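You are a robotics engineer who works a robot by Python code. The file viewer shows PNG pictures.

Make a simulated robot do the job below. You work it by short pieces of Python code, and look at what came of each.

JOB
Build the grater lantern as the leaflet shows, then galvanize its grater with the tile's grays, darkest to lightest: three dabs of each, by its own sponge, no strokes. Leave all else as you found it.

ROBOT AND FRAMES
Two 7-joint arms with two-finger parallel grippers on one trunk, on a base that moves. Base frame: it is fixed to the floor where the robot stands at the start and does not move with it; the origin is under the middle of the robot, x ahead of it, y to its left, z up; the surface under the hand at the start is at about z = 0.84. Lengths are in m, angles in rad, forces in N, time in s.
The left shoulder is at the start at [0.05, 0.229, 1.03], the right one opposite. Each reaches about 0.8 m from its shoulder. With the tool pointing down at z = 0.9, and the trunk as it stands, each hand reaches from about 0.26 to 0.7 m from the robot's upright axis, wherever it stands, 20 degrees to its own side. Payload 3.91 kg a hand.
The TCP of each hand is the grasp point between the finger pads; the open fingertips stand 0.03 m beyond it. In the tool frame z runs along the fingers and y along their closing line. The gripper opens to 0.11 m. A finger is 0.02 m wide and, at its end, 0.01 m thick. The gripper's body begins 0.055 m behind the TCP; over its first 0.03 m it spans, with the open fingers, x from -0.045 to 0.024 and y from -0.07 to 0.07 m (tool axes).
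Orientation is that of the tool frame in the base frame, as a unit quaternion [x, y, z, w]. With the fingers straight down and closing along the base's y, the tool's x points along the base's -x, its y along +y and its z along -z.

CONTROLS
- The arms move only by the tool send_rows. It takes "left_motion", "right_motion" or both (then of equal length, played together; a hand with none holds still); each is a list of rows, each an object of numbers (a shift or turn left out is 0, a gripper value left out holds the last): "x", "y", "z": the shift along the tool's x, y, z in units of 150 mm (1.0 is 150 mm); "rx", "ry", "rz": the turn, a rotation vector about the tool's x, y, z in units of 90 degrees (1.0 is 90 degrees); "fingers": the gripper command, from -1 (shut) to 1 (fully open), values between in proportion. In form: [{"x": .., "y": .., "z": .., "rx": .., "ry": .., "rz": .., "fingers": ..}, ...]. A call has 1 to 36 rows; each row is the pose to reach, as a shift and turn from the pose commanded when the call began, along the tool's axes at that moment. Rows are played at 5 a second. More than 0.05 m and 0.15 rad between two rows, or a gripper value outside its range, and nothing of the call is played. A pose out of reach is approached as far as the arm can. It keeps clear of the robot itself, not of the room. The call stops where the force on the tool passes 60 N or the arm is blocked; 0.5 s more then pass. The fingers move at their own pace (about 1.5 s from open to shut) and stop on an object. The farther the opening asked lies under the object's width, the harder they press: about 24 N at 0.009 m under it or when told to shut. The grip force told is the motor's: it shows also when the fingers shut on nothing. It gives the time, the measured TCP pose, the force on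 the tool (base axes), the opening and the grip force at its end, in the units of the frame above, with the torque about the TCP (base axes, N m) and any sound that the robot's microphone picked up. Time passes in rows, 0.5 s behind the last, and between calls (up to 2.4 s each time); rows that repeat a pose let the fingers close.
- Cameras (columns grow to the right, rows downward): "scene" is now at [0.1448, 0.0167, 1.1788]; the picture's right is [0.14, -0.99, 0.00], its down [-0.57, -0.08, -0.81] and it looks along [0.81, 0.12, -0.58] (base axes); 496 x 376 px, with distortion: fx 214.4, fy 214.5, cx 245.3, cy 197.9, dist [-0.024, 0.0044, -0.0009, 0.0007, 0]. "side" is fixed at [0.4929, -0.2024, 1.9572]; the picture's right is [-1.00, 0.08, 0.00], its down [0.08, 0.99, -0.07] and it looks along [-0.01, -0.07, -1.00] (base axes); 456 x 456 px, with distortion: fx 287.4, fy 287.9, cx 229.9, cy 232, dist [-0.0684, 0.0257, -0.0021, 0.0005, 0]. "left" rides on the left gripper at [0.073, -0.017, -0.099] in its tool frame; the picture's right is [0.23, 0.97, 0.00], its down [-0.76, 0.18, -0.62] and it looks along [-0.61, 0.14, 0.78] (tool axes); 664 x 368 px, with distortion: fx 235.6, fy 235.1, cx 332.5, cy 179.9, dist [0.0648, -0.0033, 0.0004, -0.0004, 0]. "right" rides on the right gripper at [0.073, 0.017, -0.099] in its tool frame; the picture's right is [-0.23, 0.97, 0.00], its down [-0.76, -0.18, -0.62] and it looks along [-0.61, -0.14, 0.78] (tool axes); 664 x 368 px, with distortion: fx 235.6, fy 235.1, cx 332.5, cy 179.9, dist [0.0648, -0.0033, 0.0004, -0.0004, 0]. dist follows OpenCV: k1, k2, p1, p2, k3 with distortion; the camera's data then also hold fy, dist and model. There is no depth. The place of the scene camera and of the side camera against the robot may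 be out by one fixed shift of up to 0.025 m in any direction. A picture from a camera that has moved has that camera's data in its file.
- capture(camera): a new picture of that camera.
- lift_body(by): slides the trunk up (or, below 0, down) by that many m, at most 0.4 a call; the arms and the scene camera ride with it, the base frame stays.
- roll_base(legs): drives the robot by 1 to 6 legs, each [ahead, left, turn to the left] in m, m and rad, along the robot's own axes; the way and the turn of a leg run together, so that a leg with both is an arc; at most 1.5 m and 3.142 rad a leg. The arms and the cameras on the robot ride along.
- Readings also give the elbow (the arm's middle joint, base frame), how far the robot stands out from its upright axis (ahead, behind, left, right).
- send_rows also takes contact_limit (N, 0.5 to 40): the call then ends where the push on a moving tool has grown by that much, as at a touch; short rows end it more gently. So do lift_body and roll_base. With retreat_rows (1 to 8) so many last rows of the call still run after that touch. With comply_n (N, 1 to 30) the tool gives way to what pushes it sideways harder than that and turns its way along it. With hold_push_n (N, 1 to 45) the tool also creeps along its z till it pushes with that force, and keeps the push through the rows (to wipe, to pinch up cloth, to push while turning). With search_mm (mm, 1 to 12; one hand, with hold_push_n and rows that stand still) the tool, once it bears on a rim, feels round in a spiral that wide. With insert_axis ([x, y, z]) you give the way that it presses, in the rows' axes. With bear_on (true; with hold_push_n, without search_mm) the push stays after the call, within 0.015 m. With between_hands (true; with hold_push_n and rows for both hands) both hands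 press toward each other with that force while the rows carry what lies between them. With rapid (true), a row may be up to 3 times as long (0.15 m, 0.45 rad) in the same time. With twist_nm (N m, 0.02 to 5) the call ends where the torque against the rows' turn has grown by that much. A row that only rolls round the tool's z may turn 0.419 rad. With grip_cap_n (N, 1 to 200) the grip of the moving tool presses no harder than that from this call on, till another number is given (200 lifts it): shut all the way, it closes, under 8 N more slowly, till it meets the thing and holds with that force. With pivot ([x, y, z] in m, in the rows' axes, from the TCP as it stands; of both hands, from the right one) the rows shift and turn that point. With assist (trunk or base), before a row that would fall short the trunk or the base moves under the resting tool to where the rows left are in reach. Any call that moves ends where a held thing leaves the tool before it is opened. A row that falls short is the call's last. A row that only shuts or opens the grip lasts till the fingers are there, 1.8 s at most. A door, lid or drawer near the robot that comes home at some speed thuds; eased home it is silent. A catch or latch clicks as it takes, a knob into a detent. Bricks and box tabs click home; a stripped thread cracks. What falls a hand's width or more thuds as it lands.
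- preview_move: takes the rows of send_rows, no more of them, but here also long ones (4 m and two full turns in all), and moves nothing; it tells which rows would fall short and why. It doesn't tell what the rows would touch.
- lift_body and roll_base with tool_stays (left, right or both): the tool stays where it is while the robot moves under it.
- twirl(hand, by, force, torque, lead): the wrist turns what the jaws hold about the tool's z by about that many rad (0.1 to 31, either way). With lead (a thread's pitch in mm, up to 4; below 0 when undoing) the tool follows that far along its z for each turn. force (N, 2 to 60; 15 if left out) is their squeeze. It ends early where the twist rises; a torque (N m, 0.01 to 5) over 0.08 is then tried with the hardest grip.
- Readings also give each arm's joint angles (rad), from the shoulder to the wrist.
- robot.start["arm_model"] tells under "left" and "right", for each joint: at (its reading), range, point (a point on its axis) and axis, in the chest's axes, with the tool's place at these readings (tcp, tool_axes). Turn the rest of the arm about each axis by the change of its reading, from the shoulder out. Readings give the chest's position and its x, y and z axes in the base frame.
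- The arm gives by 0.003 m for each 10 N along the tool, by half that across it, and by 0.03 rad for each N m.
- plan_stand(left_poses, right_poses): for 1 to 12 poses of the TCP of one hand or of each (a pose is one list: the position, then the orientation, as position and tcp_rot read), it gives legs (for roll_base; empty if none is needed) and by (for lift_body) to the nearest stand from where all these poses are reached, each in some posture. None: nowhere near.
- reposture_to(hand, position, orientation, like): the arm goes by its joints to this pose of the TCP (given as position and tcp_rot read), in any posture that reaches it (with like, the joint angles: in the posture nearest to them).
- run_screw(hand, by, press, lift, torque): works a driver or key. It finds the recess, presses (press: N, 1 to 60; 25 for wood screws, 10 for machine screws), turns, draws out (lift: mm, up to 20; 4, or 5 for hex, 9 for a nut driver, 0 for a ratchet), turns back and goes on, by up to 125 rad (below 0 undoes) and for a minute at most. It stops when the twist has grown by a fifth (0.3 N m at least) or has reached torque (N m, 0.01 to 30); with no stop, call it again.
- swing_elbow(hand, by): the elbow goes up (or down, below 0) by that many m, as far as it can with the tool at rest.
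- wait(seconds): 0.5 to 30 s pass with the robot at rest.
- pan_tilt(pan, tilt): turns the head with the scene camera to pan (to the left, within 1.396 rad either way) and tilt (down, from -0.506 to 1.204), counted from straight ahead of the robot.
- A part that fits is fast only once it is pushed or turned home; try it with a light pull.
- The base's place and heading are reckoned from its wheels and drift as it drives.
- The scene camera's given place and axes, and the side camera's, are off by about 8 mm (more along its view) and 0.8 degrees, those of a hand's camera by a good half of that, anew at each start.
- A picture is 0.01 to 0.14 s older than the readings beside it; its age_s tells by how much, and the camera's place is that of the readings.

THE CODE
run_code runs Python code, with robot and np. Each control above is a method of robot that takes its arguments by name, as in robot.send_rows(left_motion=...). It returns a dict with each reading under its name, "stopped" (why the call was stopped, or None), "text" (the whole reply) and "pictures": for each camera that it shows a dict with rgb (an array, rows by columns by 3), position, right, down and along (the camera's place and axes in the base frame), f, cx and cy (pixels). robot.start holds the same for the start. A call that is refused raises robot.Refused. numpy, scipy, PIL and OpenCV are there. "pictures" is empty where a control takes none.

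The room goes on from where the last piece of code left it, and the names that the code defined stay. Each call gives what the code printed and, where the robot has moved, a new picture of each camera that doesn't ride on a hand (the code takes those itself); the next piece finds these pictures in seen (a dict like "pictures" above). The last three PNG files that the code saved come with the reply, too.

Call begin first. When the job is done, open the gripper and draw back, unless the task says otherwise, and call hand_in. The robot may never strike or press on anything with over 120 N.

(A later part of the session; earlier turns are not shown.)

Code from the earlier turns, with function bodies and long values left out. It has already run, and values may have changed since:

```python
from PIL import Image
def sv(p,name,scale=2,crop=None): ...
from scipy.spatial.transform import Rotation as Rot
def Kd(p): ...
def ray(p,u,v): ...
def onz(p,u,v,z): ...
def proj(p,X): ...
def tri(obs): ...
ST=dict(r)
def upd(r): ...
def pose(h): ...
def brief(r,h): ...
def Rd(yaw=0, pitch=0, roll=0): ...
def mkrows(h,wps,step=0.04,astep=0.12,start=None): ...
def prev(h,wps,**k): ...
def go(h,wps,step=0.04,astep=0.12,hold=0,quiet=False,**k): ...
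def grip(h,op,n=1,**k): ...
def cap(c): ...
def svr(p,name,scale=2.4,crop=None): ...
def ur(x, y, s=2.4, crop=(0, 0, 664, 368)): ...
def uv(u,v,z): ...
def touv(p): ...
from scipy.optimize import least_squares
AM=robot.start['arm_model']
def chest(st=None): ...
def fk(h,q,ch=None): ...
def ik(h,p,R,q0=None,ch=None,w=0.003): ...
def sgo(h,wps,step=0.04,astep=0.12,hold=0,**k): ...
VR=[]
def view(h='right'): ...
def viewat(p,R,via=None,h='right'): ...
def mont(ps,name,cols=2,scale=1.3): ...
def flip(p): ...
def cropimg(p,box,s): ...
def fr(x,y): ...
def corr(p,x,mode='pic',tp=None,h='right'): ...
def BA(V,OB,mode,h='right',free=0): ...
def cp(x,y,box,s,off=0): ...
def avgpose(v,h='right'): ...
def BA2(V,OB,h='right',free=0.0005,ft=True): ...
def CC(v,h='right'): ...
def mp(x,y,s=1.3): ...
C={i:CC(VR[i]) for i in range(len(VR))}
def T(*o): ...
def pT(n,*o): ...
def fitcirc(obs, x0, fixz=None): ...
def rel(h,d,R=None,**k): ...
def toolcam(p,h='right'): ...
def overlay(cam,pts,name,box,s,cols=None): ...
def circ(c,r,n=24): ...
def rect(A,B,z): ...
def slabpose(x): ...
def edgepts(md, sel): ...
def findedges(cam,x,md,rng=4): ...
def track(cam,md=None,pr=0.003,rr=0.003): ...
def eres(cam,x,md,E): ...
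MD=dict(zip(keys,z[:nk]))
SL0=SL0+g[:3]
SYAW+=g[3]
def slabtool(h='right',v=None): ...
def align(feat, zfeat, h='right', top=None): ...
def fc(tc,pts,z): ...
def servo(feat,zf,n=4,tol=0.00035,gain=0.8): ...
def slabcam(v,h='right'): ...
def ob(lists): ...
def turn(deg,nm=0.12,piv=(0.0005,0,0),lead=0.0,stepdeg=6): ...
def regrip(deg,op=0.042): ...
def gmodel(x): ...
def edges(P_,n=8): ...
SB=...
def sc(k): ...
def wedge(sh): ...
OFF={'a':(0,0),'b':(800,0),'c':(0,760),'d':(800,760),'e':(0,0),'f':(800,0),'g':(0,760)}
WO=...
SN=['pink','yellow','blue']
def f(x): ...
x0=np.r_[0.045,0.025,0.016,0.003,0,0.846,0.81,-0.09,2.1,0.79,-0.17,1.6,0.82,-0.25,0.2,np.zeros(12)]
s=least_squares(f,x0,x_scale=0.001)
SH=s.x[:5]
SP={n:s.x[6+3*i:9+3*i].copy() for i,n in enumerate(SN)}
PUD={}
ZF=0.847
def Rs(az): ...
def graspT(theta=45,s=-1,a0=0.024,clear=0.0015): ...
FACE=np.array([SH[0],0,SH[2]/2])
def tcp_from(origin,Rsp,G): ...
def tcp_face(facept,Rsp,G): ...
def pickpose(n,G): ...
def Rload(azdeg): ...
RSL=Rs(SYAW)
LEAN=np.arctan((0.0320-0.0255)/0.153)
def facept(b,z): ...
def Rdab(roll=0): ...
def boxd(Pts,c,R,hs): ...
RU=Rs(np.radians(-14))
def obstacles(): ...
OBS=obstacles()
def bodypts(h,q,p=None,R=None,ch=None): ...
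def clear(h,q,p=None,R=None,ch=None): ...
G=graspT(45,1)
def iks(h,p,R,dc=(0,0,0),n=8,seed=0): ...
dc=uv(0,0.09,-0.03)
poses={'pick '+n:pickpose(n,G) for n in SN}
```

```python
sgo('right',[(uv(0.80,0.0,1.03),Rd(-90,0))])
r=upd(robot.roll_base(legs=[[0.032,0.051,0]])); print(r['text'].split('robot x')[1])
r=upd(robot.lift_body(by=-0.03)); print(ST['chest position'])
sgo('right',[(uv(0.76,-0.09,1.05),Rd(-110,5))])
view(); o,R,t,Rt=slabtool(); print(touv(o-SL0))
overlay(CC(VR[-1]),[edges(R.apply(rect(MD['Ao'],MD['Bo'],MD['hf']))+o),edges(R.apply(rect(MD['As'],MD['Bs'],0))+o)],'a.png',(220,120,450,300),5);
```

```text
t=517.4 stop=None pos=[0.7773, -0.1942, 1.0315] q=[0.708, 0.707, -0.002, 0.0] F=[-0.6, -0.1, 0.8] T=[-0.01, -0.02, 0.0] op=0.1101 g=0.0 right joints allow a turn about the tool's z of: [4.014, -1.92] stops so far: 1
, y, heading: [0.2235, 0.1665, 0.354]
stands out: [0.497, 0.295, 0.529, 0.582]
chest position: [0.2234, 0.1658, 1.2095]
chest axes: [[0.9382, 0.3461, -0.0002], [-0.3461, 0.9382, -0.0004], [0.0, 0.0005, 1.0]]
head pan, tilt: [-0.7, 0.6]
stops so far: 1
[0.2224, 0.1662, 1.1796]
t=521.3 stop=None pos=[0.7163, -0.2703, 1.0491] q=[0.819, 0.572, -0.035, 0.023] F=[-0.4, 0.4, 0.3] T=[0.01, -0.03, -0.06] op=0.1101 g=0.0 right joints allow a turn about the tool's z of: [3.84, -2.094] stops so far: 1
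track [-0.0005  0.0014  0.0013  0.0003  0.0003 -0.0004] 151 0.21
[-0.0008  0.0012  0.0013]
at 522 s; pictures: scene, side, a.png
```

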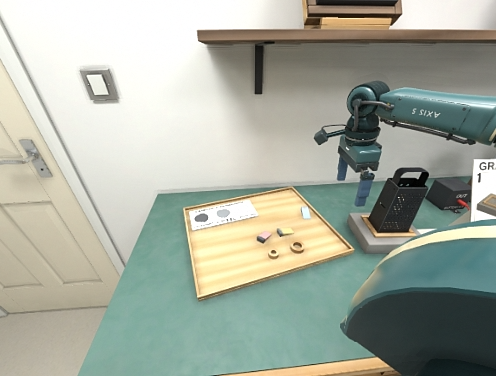

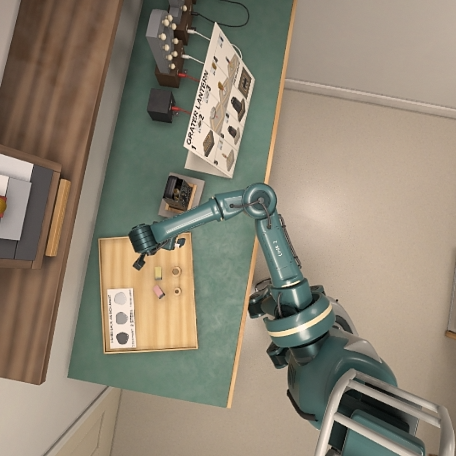

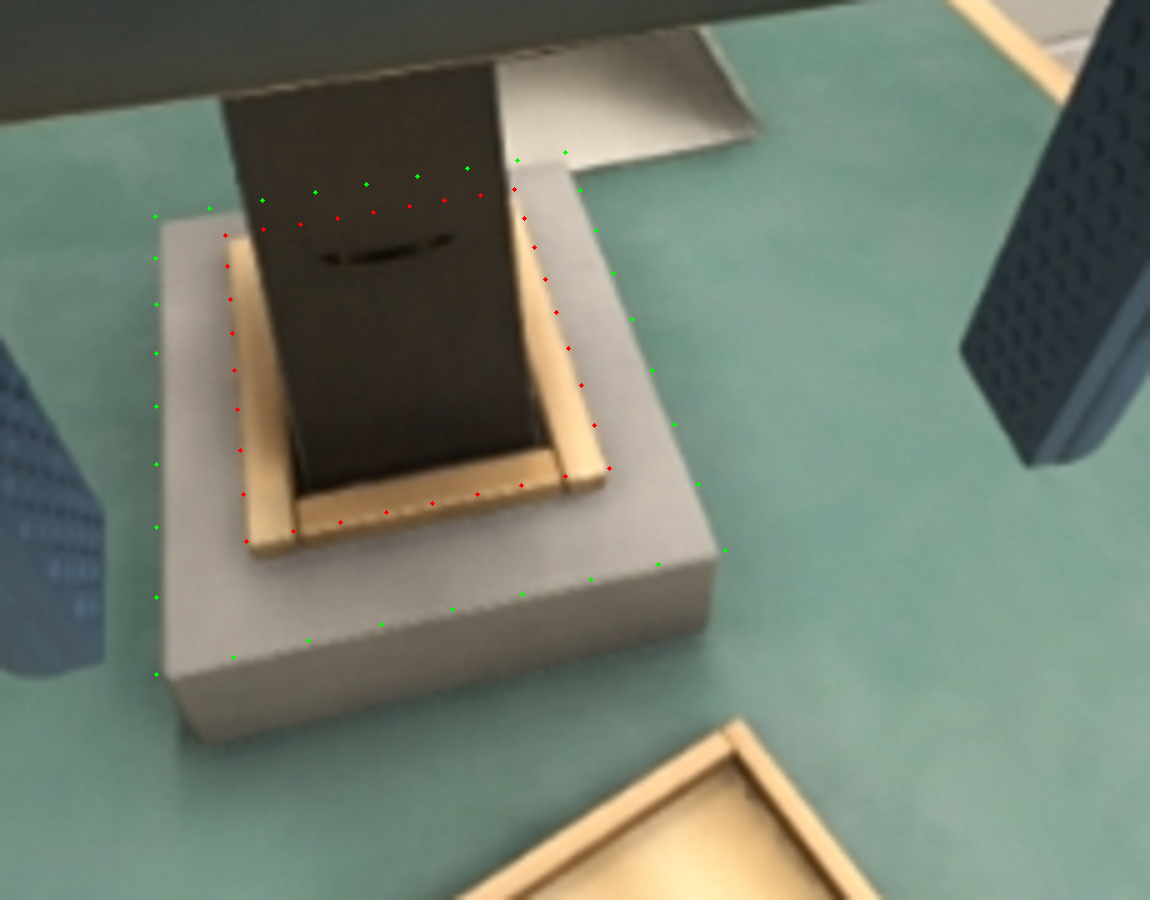

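```python
def status(h='right'):
    q=ST[h+'_joint angles']; print('  q',q,'elbow',touv(np.array(ST[h+'_elbow'])),'clear',clear(h,q,*pose(h)))
AX=Rdab().apply([1,0,0])
def dabpose(b,z_,off=0.0,G_=None):
    p,R=tcp_face(facept(b,z_),Rdab(),G_ or G); return p-AX*off,R
grip('right',0.045,n=3)
sgo('right',[(uv(0.67,-0.10,1.04),Rd(-170,-20))]); status()
p,R=dabpose(0,0.97,0.04)
sgo('right',[(p+uv(-0.01,0.06,0.01),R),(p,R)],step=0.025); status()
view(); nB=len(VR)-1; o,R_,t,Rt=slabtool()
overlay(CC(VR[-1]),[[facept(b,z_) for b in(-0.024,0,0.024) for z_ in(0.935,0.965,0.995)],[facept(0.037,1.036),facept(-0.037,1.036),facept(0.042,0.89),facept(-0.042,0.89)]],'a.png',(150,100,520,368),4);
```

```text
t=523.3 stop=None pos=[0.7163, -0.2701, 1.049] q=[0.819, 0.573, -0.037, 0.022] F=[0.5, -0.2, -0.4] T=[-0.02, 0.01, 0.01] op=0.0448 g=0.2 right joints allow a turn about the tool's z of: [3.84, -2.094] stops so far: 1
t=525.8 stop=None pos=[0.6269, -0.2598, 1.0389] q=[0.98, 0.086, 0.176, -0.014] F=[-0.1, 0.4, -0.1] T=[-0.01, -0.02, 0.0] op=0.0448 g=0.1 right joints allow a turn about the tool's z of: [3.491, -2.967] stops so far: 1
  q [0.967, 2.356, -1.22, 2.164, -1.285, 0.908, 0.023] elbow [ 0.3407 -0.23    1.3047] clear [(0.053, 'body', 'lantern'), (0.111, 'cam', 'lantern'), (0.114, 'wrist', 'lantern')]
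Traceback (most recent call last):
  File "code96", line 10, in <module>
    sgo('right',[(p+uv(-0.01,0.06,0.01),R),(p,R)],step=0.025); status()
    ~~~^^^^^^^^^^^^^^^^^^^^^^^^^^^^^^^^^^^^^^^^^^^^^^^^^^^^^^
  File "code18", line 6, in sgo
    raise RuntimeError(r['text'])
RuntimeError: right hand would fall short: row 6 (row 6: joint 2 at its end (1 is at the shoulder); short by 0.015 m and 0.105 rad; another posture of the arm reaches the last pose; with assist the robot looks for a place from which the rows are in reach)
at 526 s; pictures: scene, side
```

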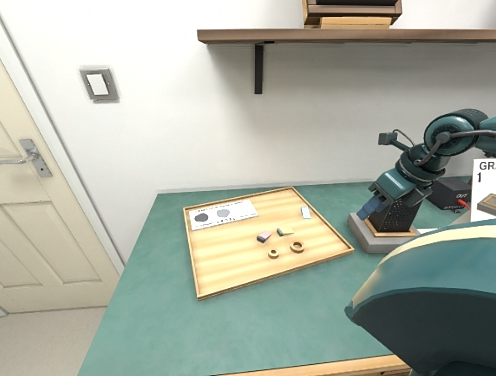

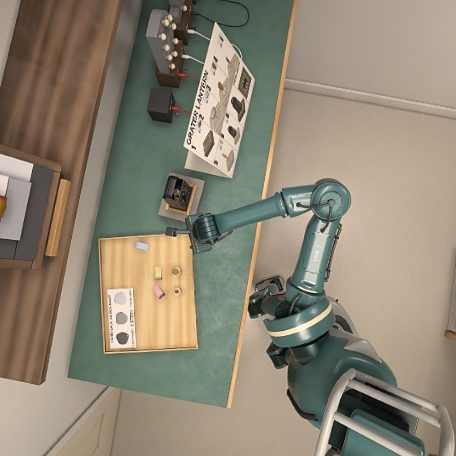

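```python
def wedgepts(org,Rsp):
    W=wedge(SH); E=[('nP','nM'),('nP','tP'),('nM','tM'),('tP','tM'),('tP','bP'),('tM','bM'),('bP','bM'),('zP','bP'),('zM','bM')]
    return org+Rsp.apply(np.concatenate([np.linspace(W[a],W[b],6) for a,b in E]))
p,R=pickpose('pink',G)
sgo('right',[(uv(0.72,0.02,1.02),Rd(-110,0)),(uv(0.78,0.10,0.98),Rd(-60,-15))]); status()
sgo('right',[(p+[0,0,0.06],R),(p+[0,0,0.025],R)],step=0.02); status()
view()
overlay(CC(VR[-1]),[wedgepts(np.r_[SP['pink'][:2],ZF],Rs(SP['pink'][2]))],'a.png',(240,150,430,320),7);
```

```text
t=529.9 stop=None pos=[0.7796, -0.092, 0.9792] q=[0.493, 0.86, 0.065, -0.114] F=[-0.1, -1.0, 0.4] T=[0.02, -0.01, 0.01] op=0.0448 g=0.1 right joints allow a turn about the tool's z of: [4.538, -1.396] stops so far: 1
  q [0.846, 1.23, -0.686, 1.536, -1.538, 1.742, -1.518] elbow [ 0.5869 -0.1296  1.1137] clear [(0.104, 'upper', 'lantern'), (0.108, 'fore', 'lantern'), (0.144, 'fore', 'shelf')]
t=531.7 stop=None pos=[0.8018, -0.0879, 0.9025] q=[0.431, 0.817, 0.179, -0.339] F=[-0.4, 0.4, 0.0] T=[0.0, 0.01, 0.0] op=0.0448 g=0.0 right joints allow a turn about the tool's z of: [5.061, -0.873] stops so far: 1
  q [0.876, 0.955, -0.726, 0.836, -1.311, 1.866, -2.004] elbow [ 0.6104 -0.0587  1.0692] clear [(0.052, 'body', 'table'), (0.094, 'wrist', 'table'), (0.112, 'fore', 'wall')]
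at 532 s; pictures: scene, side, a.png
```

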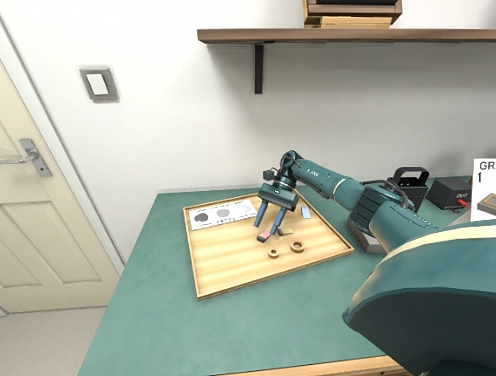

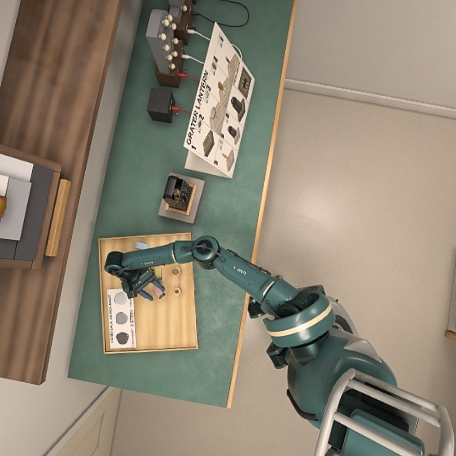

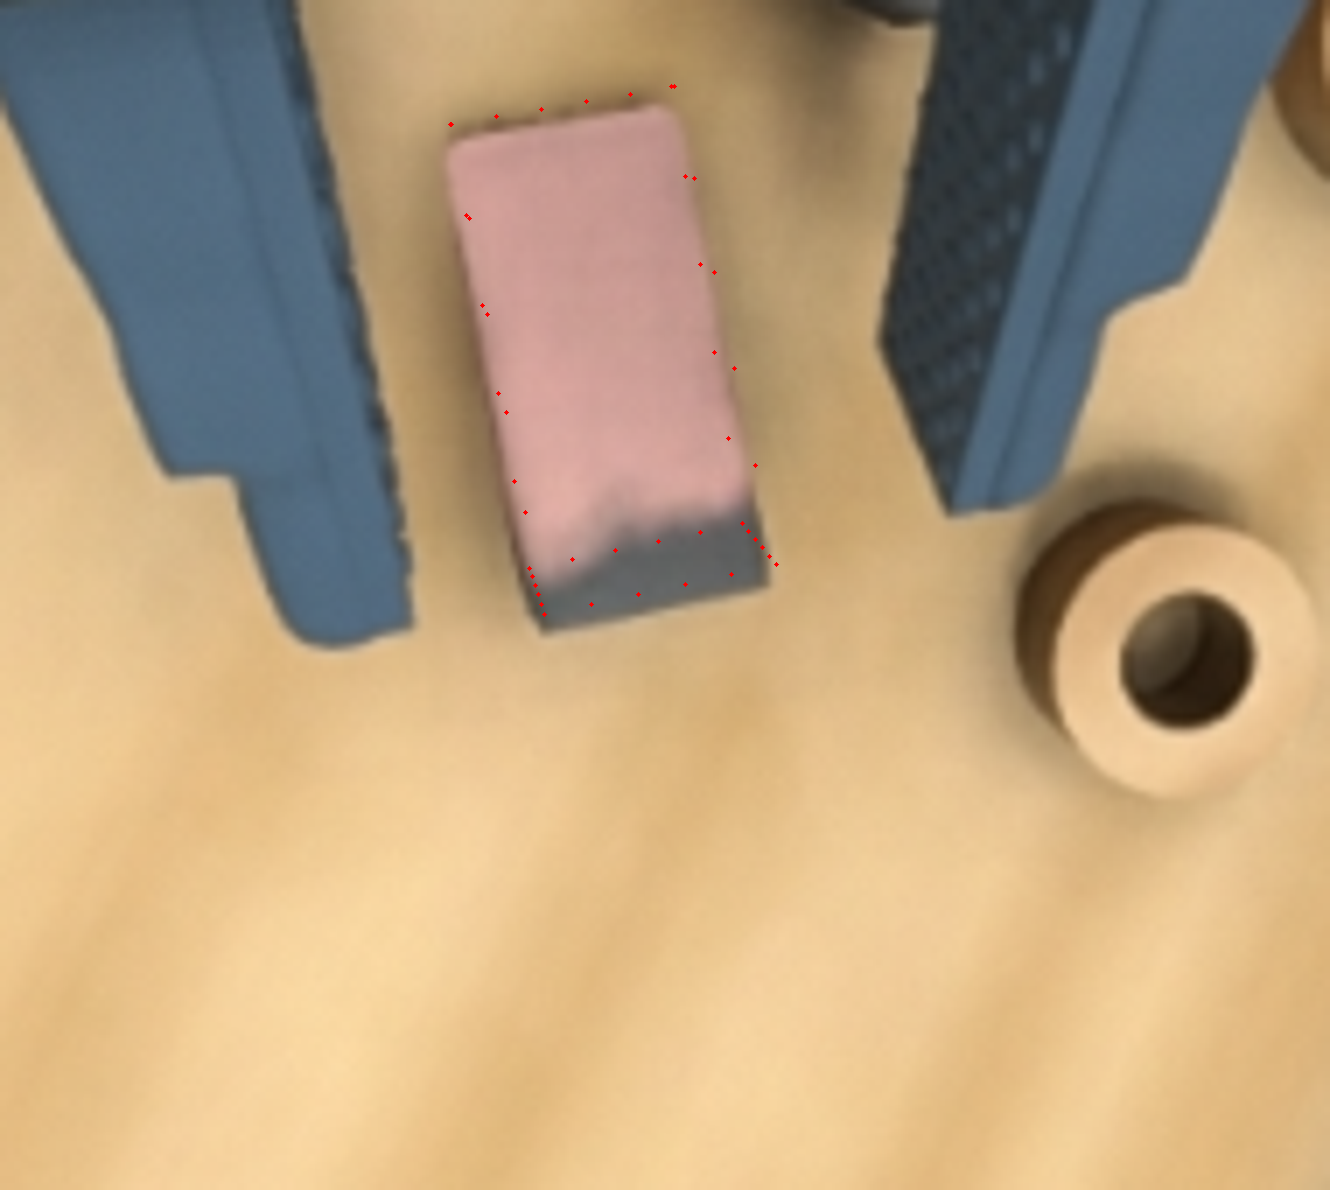

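```python
def shiftSP(n,da,dy):
    R=pickpose(n,G)[1]; SP[n][:2]+=(Rs(SP[n][2]).apply([da,0,0])+R.apply([0,dy,0]))[:2]
shiftSP('pink',0.0018,0.0005)
HOME={}
def pick(n):
    p,R=pickpose(n,G)
    grip('right',0.036,n=3)
    sgo('right',[(p+[0,0,0.02],R),(p+[0,0,0.005],R)],step=0.004,contact_limit=3)
    r=rel('right',[0,0,-0.011],step=0.0007,contact_limit=2.5)
    print('touch at',pose('right')[0]-p)
    rel('right',[0,0,0.0012],hold=1)
    A=cropimg(view(),(270,140,400,270),6)
    grip('right',0.0,n=4,grip_cap_n=10)
    pp=view(); brief(ST,'right'); HOME[n]=(pose('right'),pp); B=cropimg(pp,(270,140,400,270),6)
    Image.fromarray(np.hstack([A,B])).save('a.png')
pick('pink')
```

```text
t=533.1 stop=None pos=[0.8018, -0.0878, 0.9024] q=[0.431, 0.817, 0.18, -0.339] F=[-0.6, 1.0, -1.1] T=[-0.01, 0.0, 0.01] op=0.0357 g=0.1 right joints allow a turn about the tool's z of: [5.061, -0.873] stops so far: 1
t=534.8 stop=None pos=[0.8021, -0.0884, 0.8807] q=[0.432, 0.817, 0.176, -0.339] F=[-0.1, -0.4, 0.0] T=[0.0, 0.01, 0.0] op=0.0357 g=0.0 right joints allow a turn about the tool's z of: [5.061, -0.873] stops so far: 1
t=537.5 stop=stopped in row 11 (right hand): the force on the tool changed by as much as was asked; the commanded pose now lies on the row's line, as far along as the tool got pos=[0.8031, -0.0872, 0.8763] q=[0.432, 0.817, 0.175, -0.338] F=[0.3, 0.3, -0.4] T=[-0.03, 0.0, 0.02] op=0.0357 g=0.1 right joints allow a turn about the tool's z of: [5.061, -0.873] stops so far: 1 stopped in row 11 (right hand): the force on the tool changed by as much as was asked; the commanded pose now lies on the row's line, as far along as the tool got
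touch at [ 0.001   0.     -0.0005]
t=538.0 stop=None pos=[0.803, -0.0894, 0.8765] q=[0.433, 0.817, 0.175, -0.339] F=[0.1, -0.3, 0.0] T=[0.01, 0.01, -0.02] op=0.0357 g=0.0 right joints allow a turn about the tool's z of: [5.061, -0.873] stops so far: 1
t=541.8 stop=None pos=[0.8027, -0.0885, 0.879] q=[0.43, 0.817, 0.178, -0.34] F=[0.7, -0.3, 4.7] T=[0.03, 0.0, 0.02] op=0.0019 g=11.9 right joints allow a turn about the tool's z of: [5.061, -0.873] stops so far: 1
t=542.3 stop=None pos=[0.8028, -0.0887, 0.8791] q=[0.431, 0.817, 0.177, -0.34] F=[1.5, -0.1, 3.3] T=[0.05, 0.01, -0.01] op=0.0019 g=12.1 stops so far: 1
at 542 s; pictures: scene, side, a.png
```

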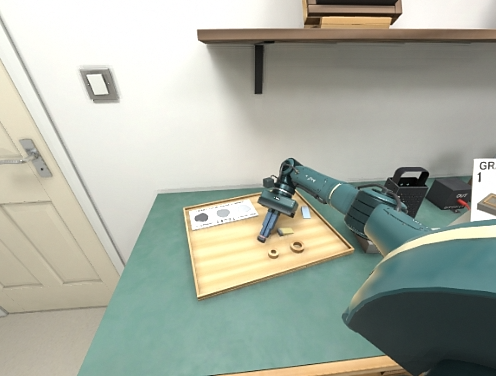

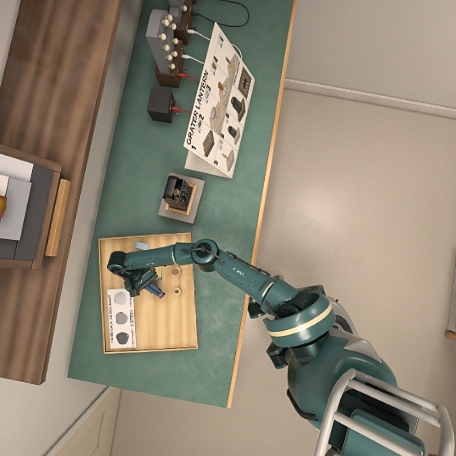

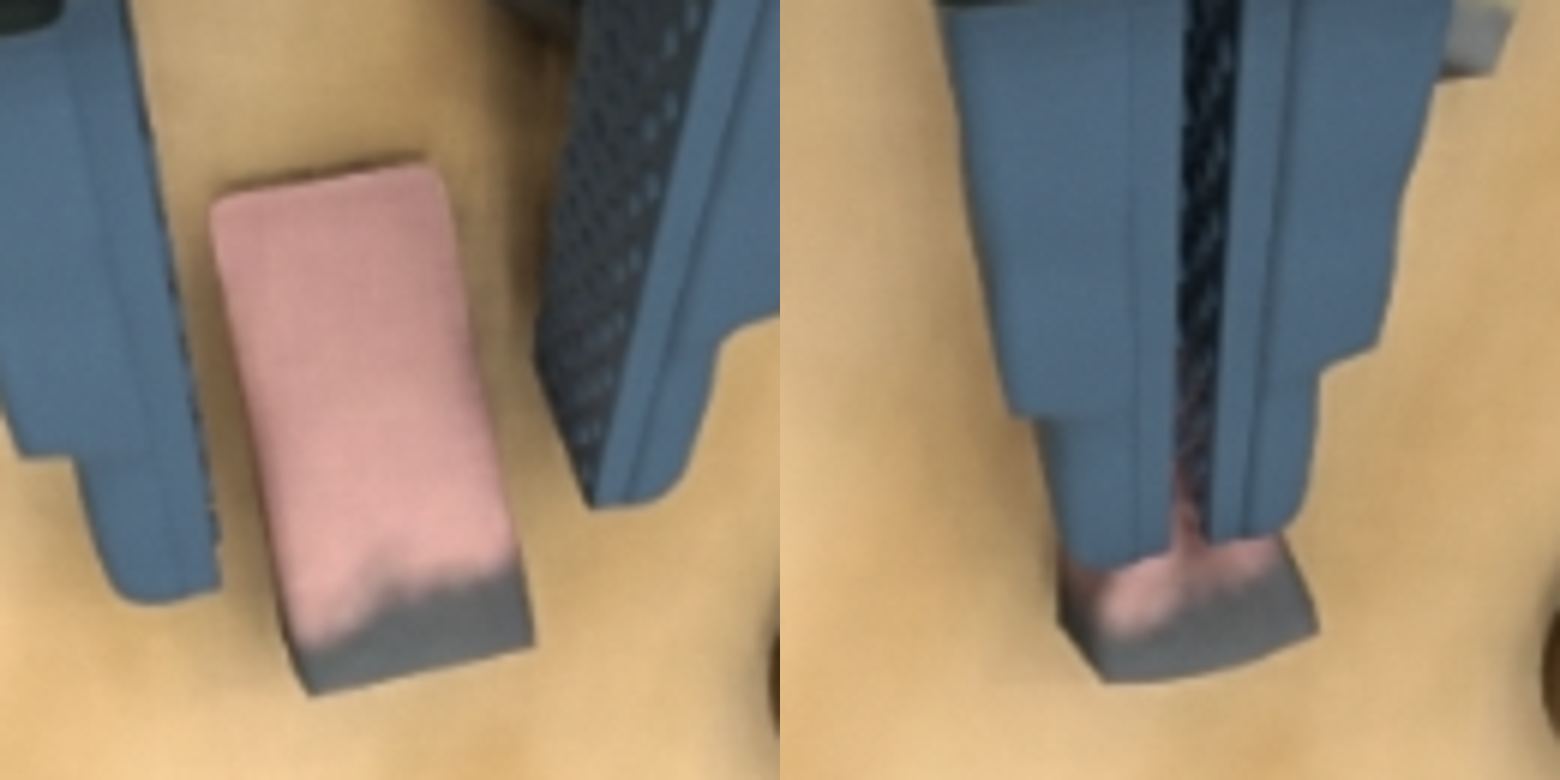

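```python
ims=[]
for op in(0.010,0.018,0.036):
    grip('right',op,n=3); ims.append(cropimg(view(),(280,140,390,270),5)); brief(ST,'right')
Image.fromarray(np.hstack(ims)).save('a.png')
```

```text
t=544.1 stop=None pos=[0.8029, -0.0887, 0.8795] q=[0.431, 0.816, 0.177, -0.341] F=[0.2, 0.2, 1.3] T=[-0.01, -0.01, 0.04] op=0.0109 g=1.7 right joints allow a turn about the tool's z of: [5.061, -0.873] stops so far: 1
t=544.6 stop=None pos=[0.8025, -0.0893, 0.8786] q=[0.431, 0.816, 0.177, -0.341] F=[0.1, -0.6, 1.2] T=[0.0, -0.01, -0.04] op=0.0109 g=1.6 stops so far: 1
t=545.6 stop=None pos=[0.8025, -0.0893, 0.8786] q=[0.431, 0.816, 0.177, -0.341] F=[-0.2, -0.6, 0.4] T=[0.0, 0.04, 0.02] op=0.0184 g=1.0 right joints allow a turn about the tool's z of: [5.061, -0.873] stops so far: 1
t=546.1 stop=None pos=[0.8025, -0.0893, 0.8786] q=[0.431, 0.816, 0.177, -0.341] F=[-0.8, 0.4, 0.3] T=[0.02, -0.02, -0.02] op=0.0184 g=0.7 stops so far: 1
t=547.1 stop=None pos=[0.8025, -0.0893, 0.8786] q=[0.431, 0.816, 0.177, -0.341] F=[0.0, -0.1, 0.2] T=[0.0, -0.01, -0.01] op=0.036 g=0.0 right joints allow a turn about the tool's z of: [5.061, -0.873] stops so far: 1
t=547.6 stop=None pos=[0.8025, -0.0893, 0.8786] q=[0.431, 0.816, 0.177, -0.341] F=[-0.6, 0.6, -0.3] T=[0.02, 0.0, 0.01] op=0.036 g=0.0 stops so far: 1
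at 548 s; pictures: scene, side, a.png
```

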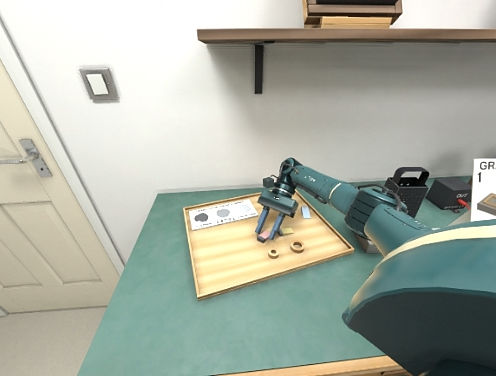

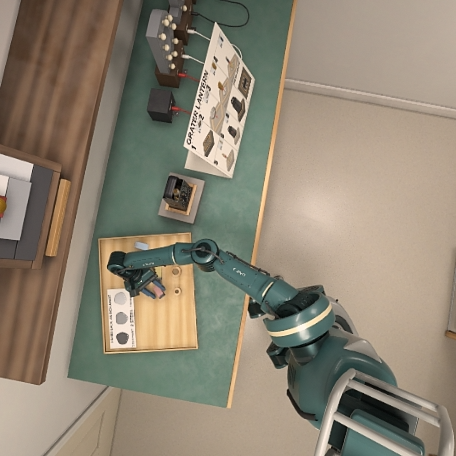

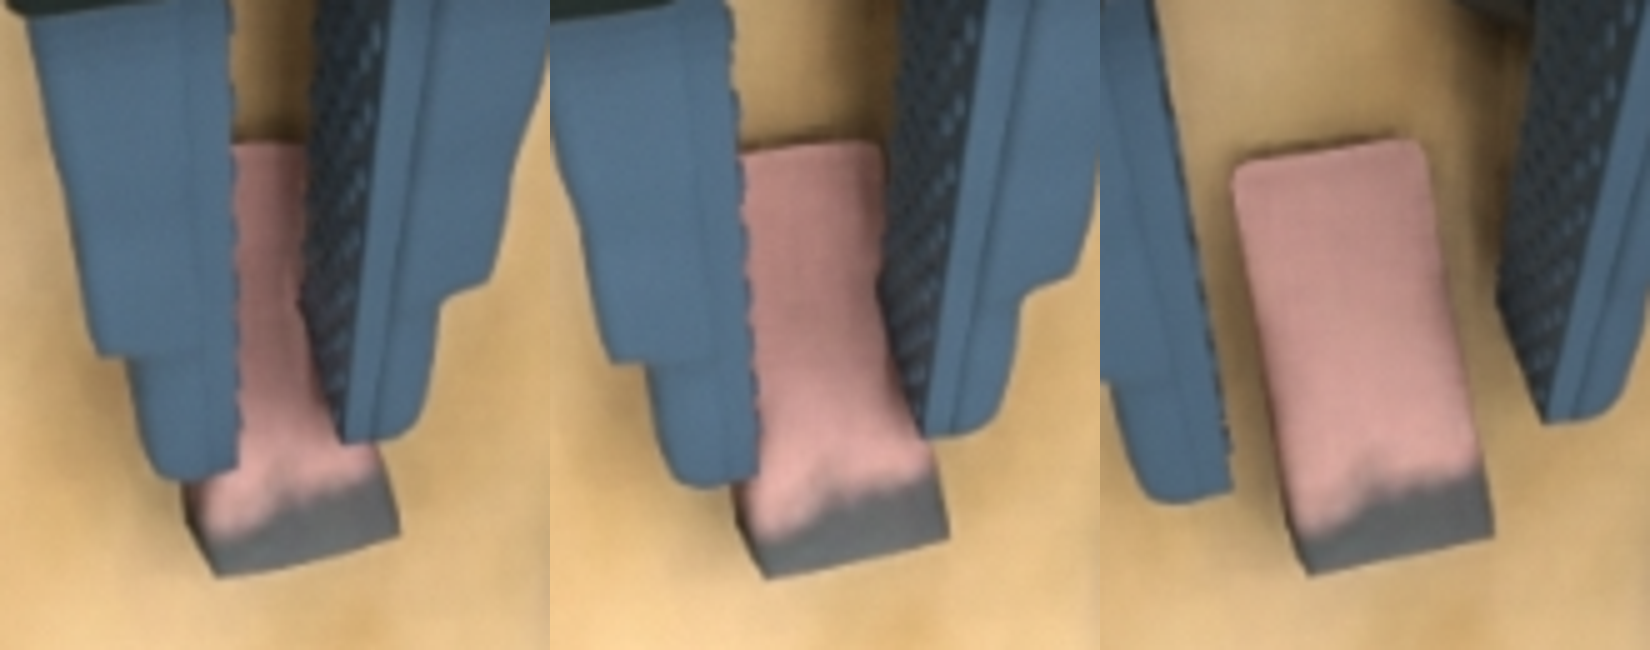

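```python
p,R=pickpose('pink',G)
go('right',[(p+[0,0,0.0003],R)],hold=2)
grip('right',0.010,n=4,grip_cap_n=10)
pp=view(); brief(ST,'right'); HOME['pink']=(pose('right'),pp); A=cropimg(pp,(280,140,390,270),6)
rel('right',[0,0,0.04],step=0.005)
pp=view(); brief(ST,'right'); B=cropimg(pp,(280,140,390,270),6)
Image.fromarray(np.hstack([A,B])).save('a.png')
```

```text
t=548.3 stop=None pos=[0.8024, -0.0871, 0.8772] q=[0.428, 0.82, 0.176, -0.337] F=[-0.1, 0.4, 0.4] T=[-0.03, 0.01, -0.04] op=0.036 g=0.0 right joints allow a turn about the tool's z of: [5.061, -0.873] stops so far: 1
t=550.7 stop=None pos=[0.8023, -0.0871, 0.8776] q=[0.428, 0.82, 0.176, -0.337] F=[0.6, -0.1, 1.2] T=[0.03, 0.02, 0.01] op=0.0111 g=1.9 right joints allow a turn about the tool's z of: [5.061, -0.873] stops so far: 1
t=551.2 stop=None pos=[0.8023, -0.0871, 0.8776] q=[0.428, 0.82, 0.176, -0.337] F=[0.0, 0.7, 0.4] T=[0.02, 0.01, 0.01] op=0.0111 g=2.2 stops so far: 1
t=553.4 stop=None pos=[0.8035, -0.0855, 0.9152] q=[0.428, 0.82, 0.177, -0.337] F=[1.6, 0.1, 0.2] T=[0.02, 0.02, 0.04] op=0.011 g=1.7 right joints allow a turn about the tool's z of: [5.061, -1.047] stops so far: 1
t=553.9 stop=None pos=[0.8035, -0.0855, 0.9151] q=[0.428, 0.82, 0.176, -0.337] F=[0.1, 0.8, 0.7] T=[0.0, 0.04, -0.02] op=0.0105 g=2.0 stops so far: 1
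at 554 s; pictures: scene, side, a.png
```

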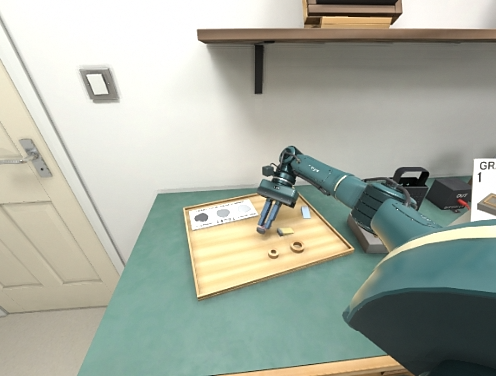

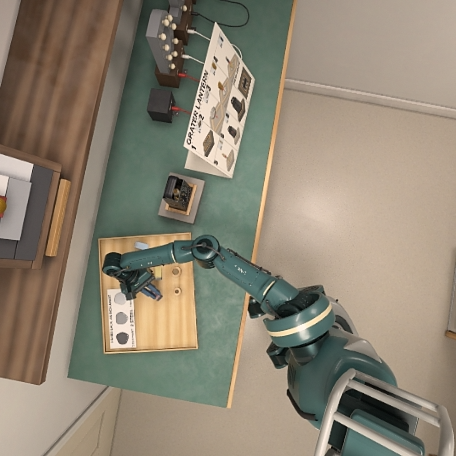

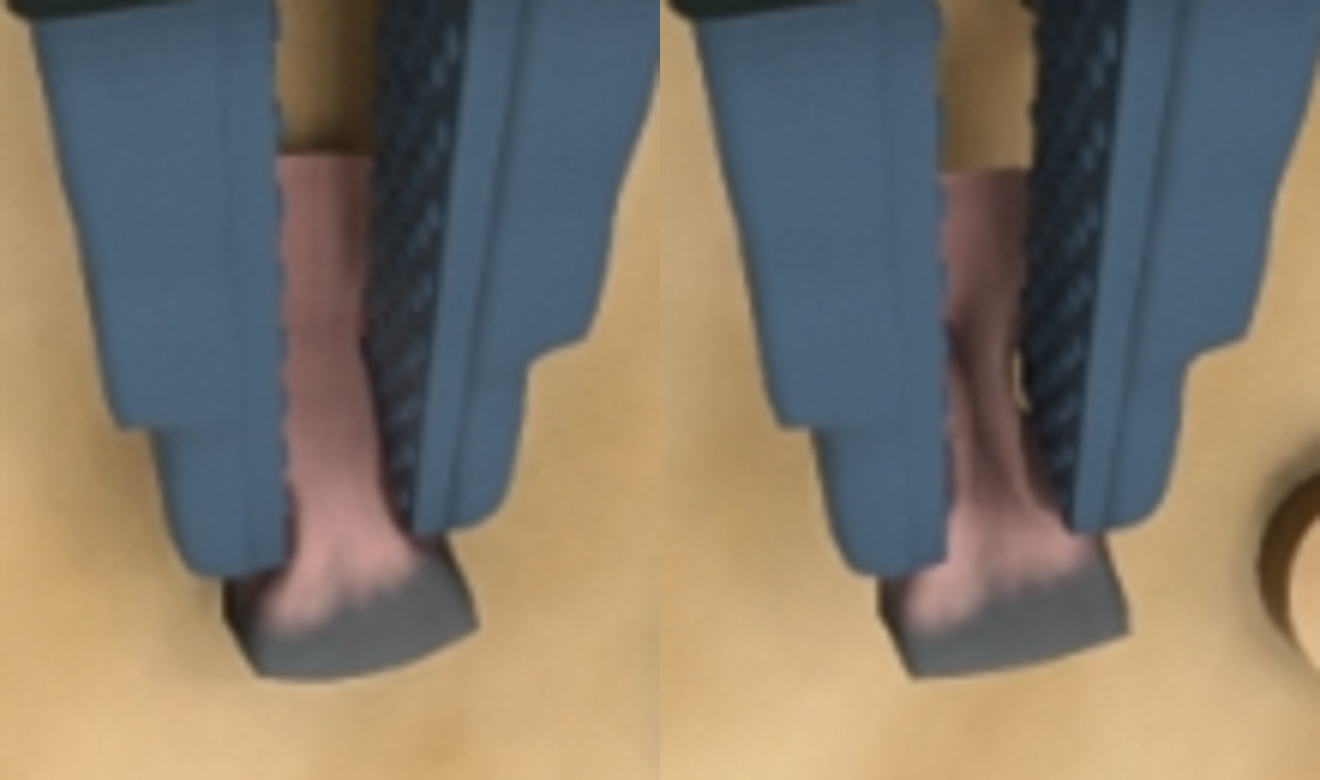

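```python
robot.wait(seconds=5)
pp=view(); brief(ST,'right'); A=cropimg(pp,(280,140,390,270),6)
Image.fromarray(np.hstack([B,A])).save('a.png')
print(touv(pose('left')[0]),ST['left_joint angles'])
for pl,R in[(uv(0.66,0.20,0.94),Rd(-45,35)),(uv(0.64,0.22,0.93),Rd(-45,45)),(uv(0.65,0.26,0.93),Rd(-55,45))]:
    prev('left',[(uv(0.5,0.4,1.08),Rd(-20,30)),(pl,R)])
```

```text
t=559.4 stop=None pos=[0.8035, -0.0854, 0.915] q=[0.428, 0.82, 0.176, -0.337] F=[0.3, 0.5, 0.3] T=[0.04, -0.01, 0.01] op=0.0105 g=1.6 stops so far: 1
[0.3379 0.5741 1.2112] [2.292, 0.951, -1.581, 2.108, -1.07, 1.78, -1.937]
15 every row is in reach
14 every row is in reach
14 every row is in reach
at 559 s; pictures: scene, side, a.png
```

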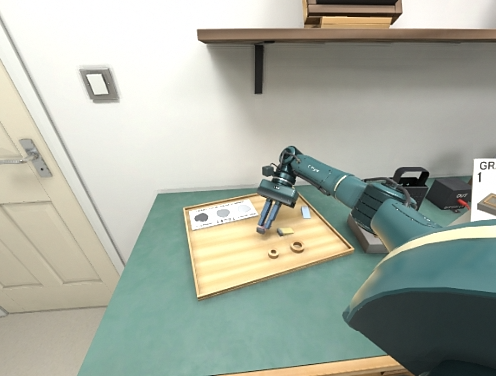

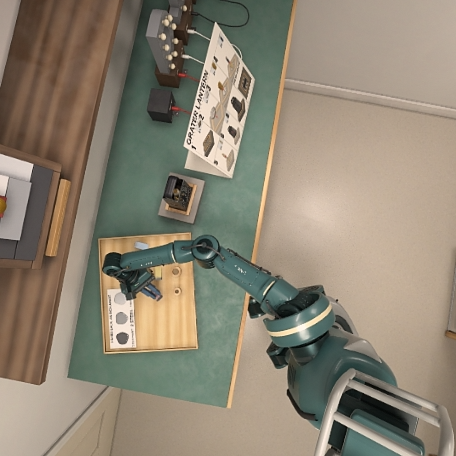

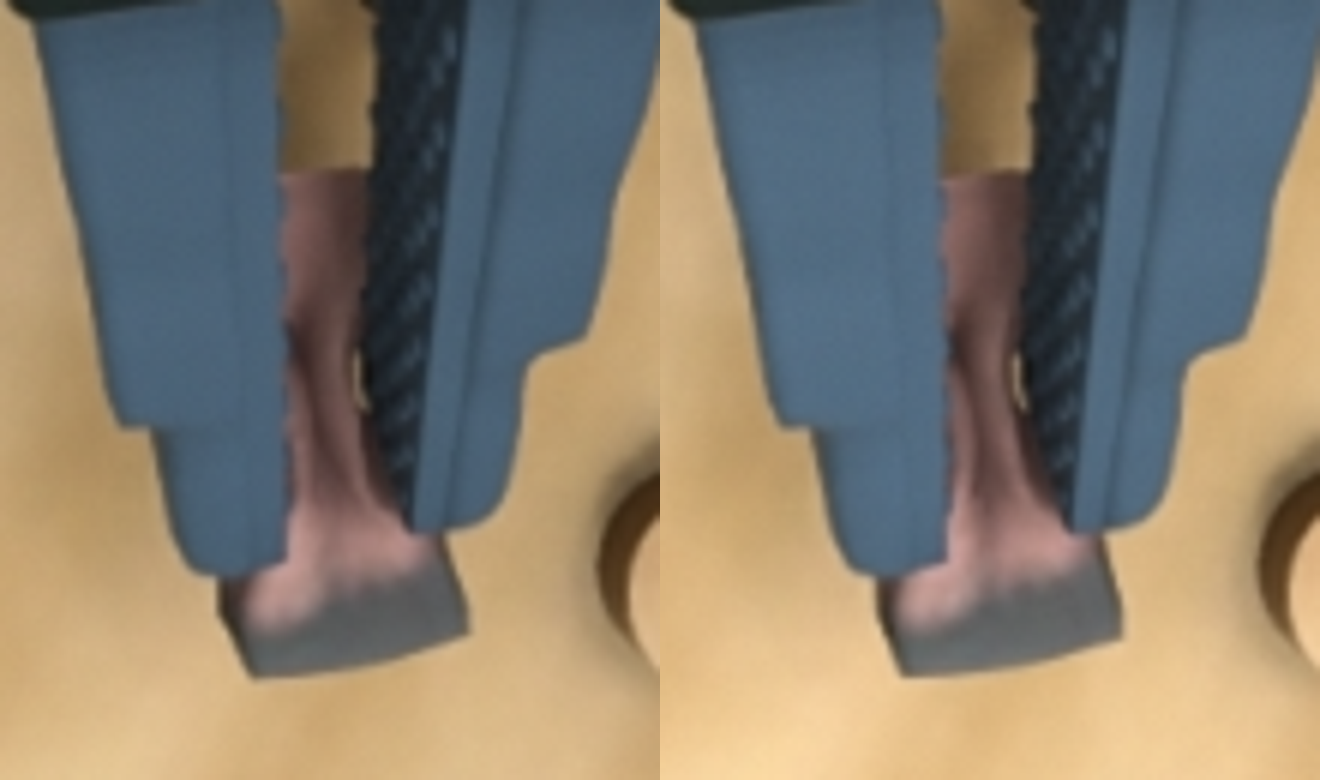

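```python
sgo('left',[(uv(0.5,0.4,1.08),Rd(-20,30)),(uv(0.68,0.20,0.94),Rd(-45,35))],step=0.03); status('left')
pl=view('left')
def spongecrop(pl,s=8,w=50,h=45):
    t,R=pose('right'); q=fr(*proj(pl,t+R.apply([0,0,0.03]))[0]); b=(int(q[0])-w,int(q[1])-h); return cropimg(pl,(*b,b[0]+2*w,b[1]+2*h),s)
A=spongecrop(pl); svr(pl,'b.png')
sgo('right',[(uv(0.80,0.13,0.915),Rd(-100,-45))],step=0.01,astep=0.08); status()
pl=view('left'); B=spongecrop(pl)
Image.fromarray(np.hstack([A,B])).save('a.png')
```

```text
t=564.1 stop=None pos=[0.7073, 0.0305, 0.9375] q=[0.364, 0.882, -0.113, 0.277] F=[0.3, -0.5, -0.5] T=[-0.02, 0.01, 0.03] op=0.1099 g=0.0 left joints allow a turn about the tool's z of: [0.349, -4.189] stops so far: 1
  q [1.529, -0.391, -1.824, 1.138, -1.815, 0.792, -2.595] elbow [0.3968 0.4732 1.1605] clear [(0.096, 'cam', 'table'), (0.112, 'body', 'table'), (0.144, 'wrist', 'table')]
t=567.1 stop=None pos=[0.8072, -0.0682, 0.9156] q=[0.709, 0.591, 0.296, -0.246] F=[-0.6, -0.1, 0.1] T=[-0.01, 0.01, -0.01] op=0.0105 g=1.2 right joints allow a turn about the tool's z of: [4.363, -1.745] stops so far: 1
  q [0.403, 1.307, -0.55, 1.452, -1.042, 1.068, -1.276] elbow [ 0.5569 -0.1603  1.1   ] clear [(0.065, 'body', 'table'), (0.076, 'fore', 'lantern'), (0.107, 'wrist', 'table')]
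at 568 s; pictures: scene, side, b.png, a.png
```

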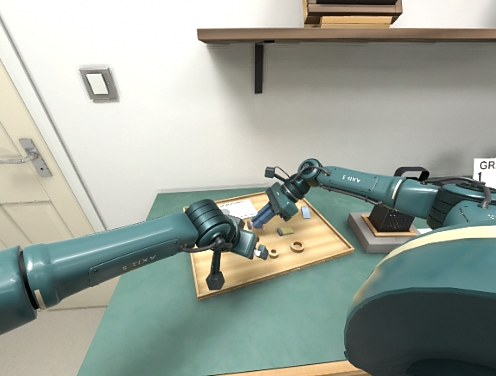

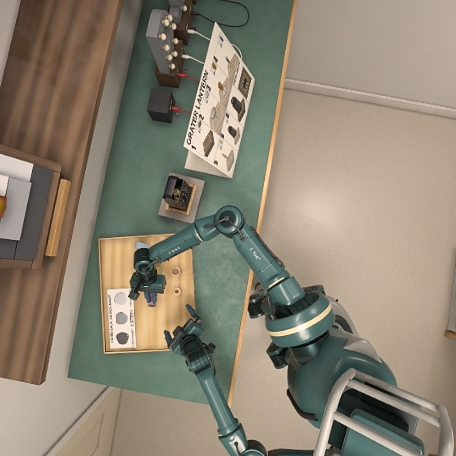

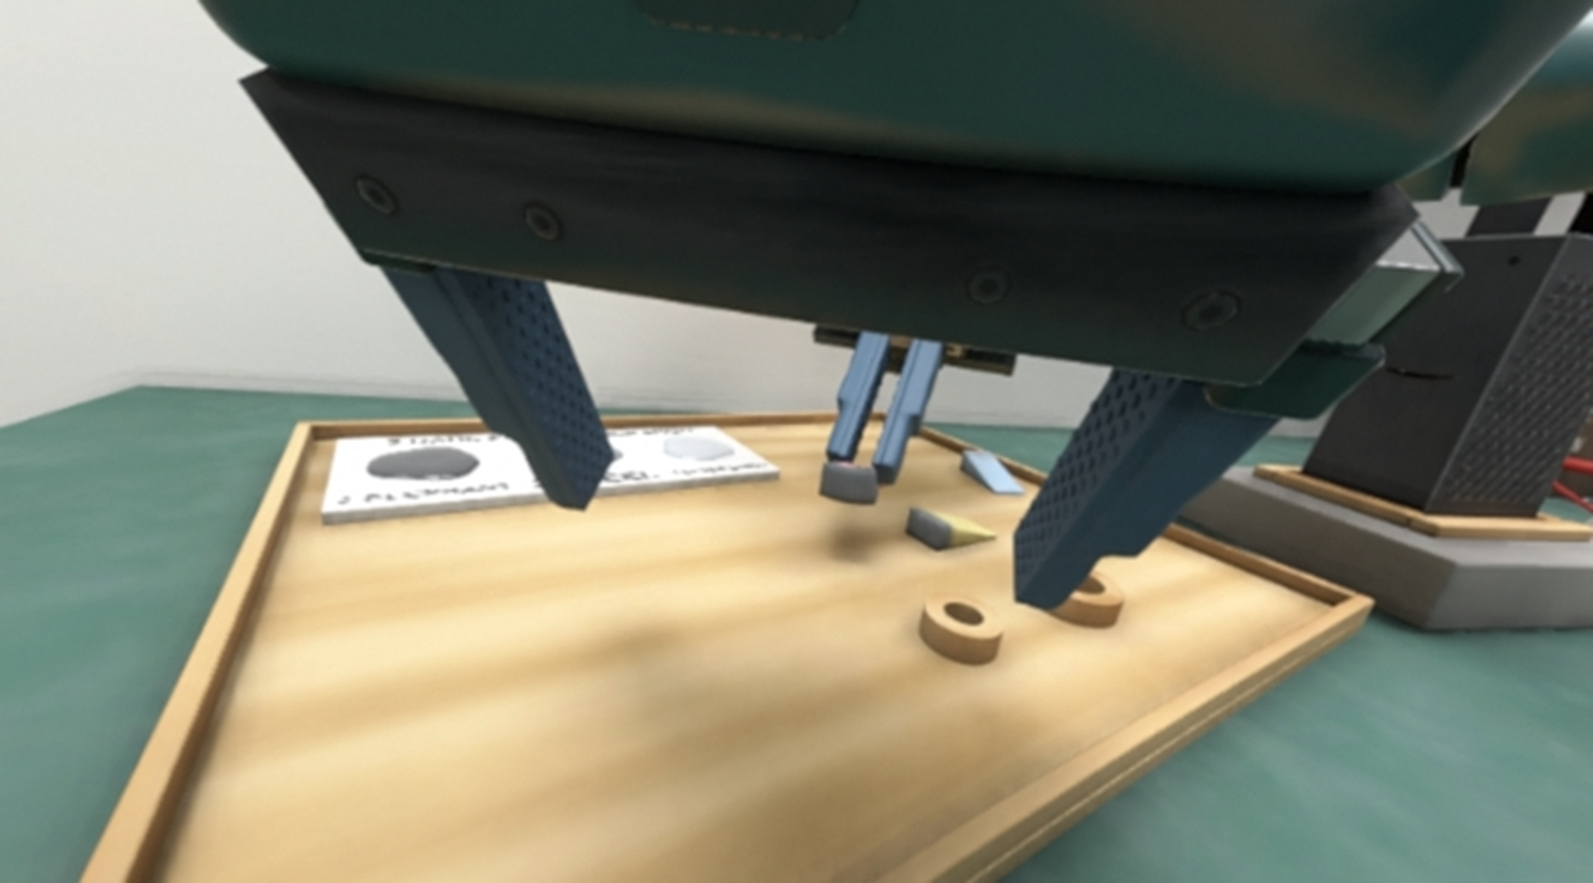

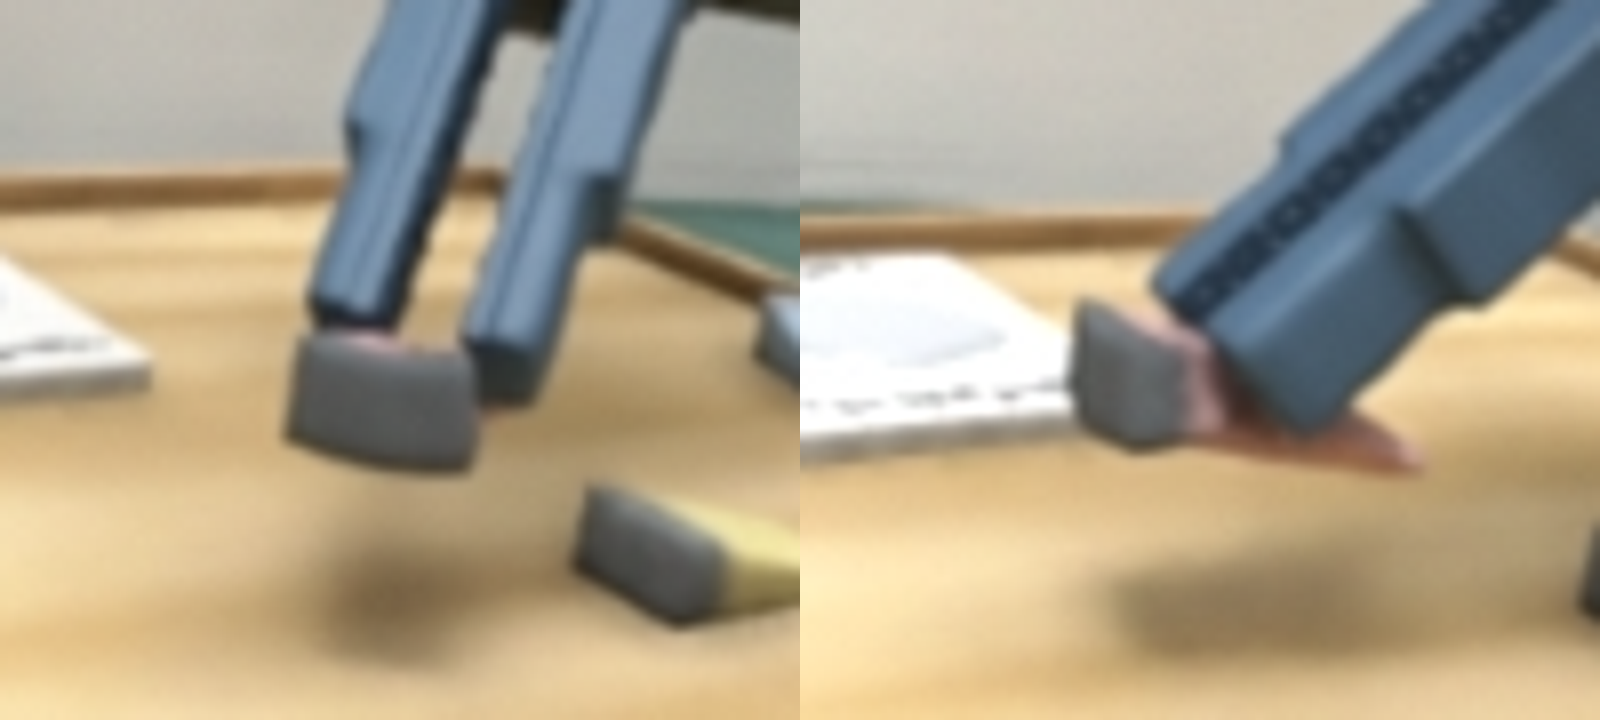

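```python
(hp,hR),_=HOME['pink']
sgo('right',[(hp+[0,0,0.03],hR),(hp+[0,0,0.004],hR)],step=0.006,astep=0.08)
grip('right',0.038,n=5)
rel('right',[0,0,0.02],step=0.005)
view()
A=overlay(CC(VR[-1]),[wedgepts(np.r_[SP['pink'][:2],ZF],Rs(SP['pink'][2]))],None,(270,140,400,270),6)
pl=view('left'); B=spongecrop(pl,6,65,65)
Image.fromarray(np.hstack([A,B])).save('a.png')
```

```text
t=570.9 stop=None pos=[0.8011, -0.0877, 0.8817] q=[0.429, 0.82, 0.175, -0.337] F=[0.5, -0.1, -0.2] T=[0.03, 0.02, -0.04] op=0.0105 g=1.7 right joints allow a turn about the tool's z of: [5.061, -0.873] stops so far: 1
t=572.4 stop=None pos=[0.8011, -0.0874, 0.8812] q=[0.429, 0.82, 0.175, -0.337] F=[-0.1, 1.0, -0.2] T=[0.0, 0.02, -0.01] op=0.0376 g=0.1 right joints allow a turn about the tool's z of: [5.061, -0.873] stops so far: 1
t=573.9 stop=None pos=[0.8006, -0.0874, 0.901] q=[0.429, 0.82, 0.175, -0.337] F=[0.0, -0.4, 0.3] T=[-0.01, -0.01, 0.01] op=0.0376 g=0.0 right joints allow a turn about the tool's z of: [5.061, -0.873] stops so far: 1
at 575 s; pictures: scene, side, a.png
```

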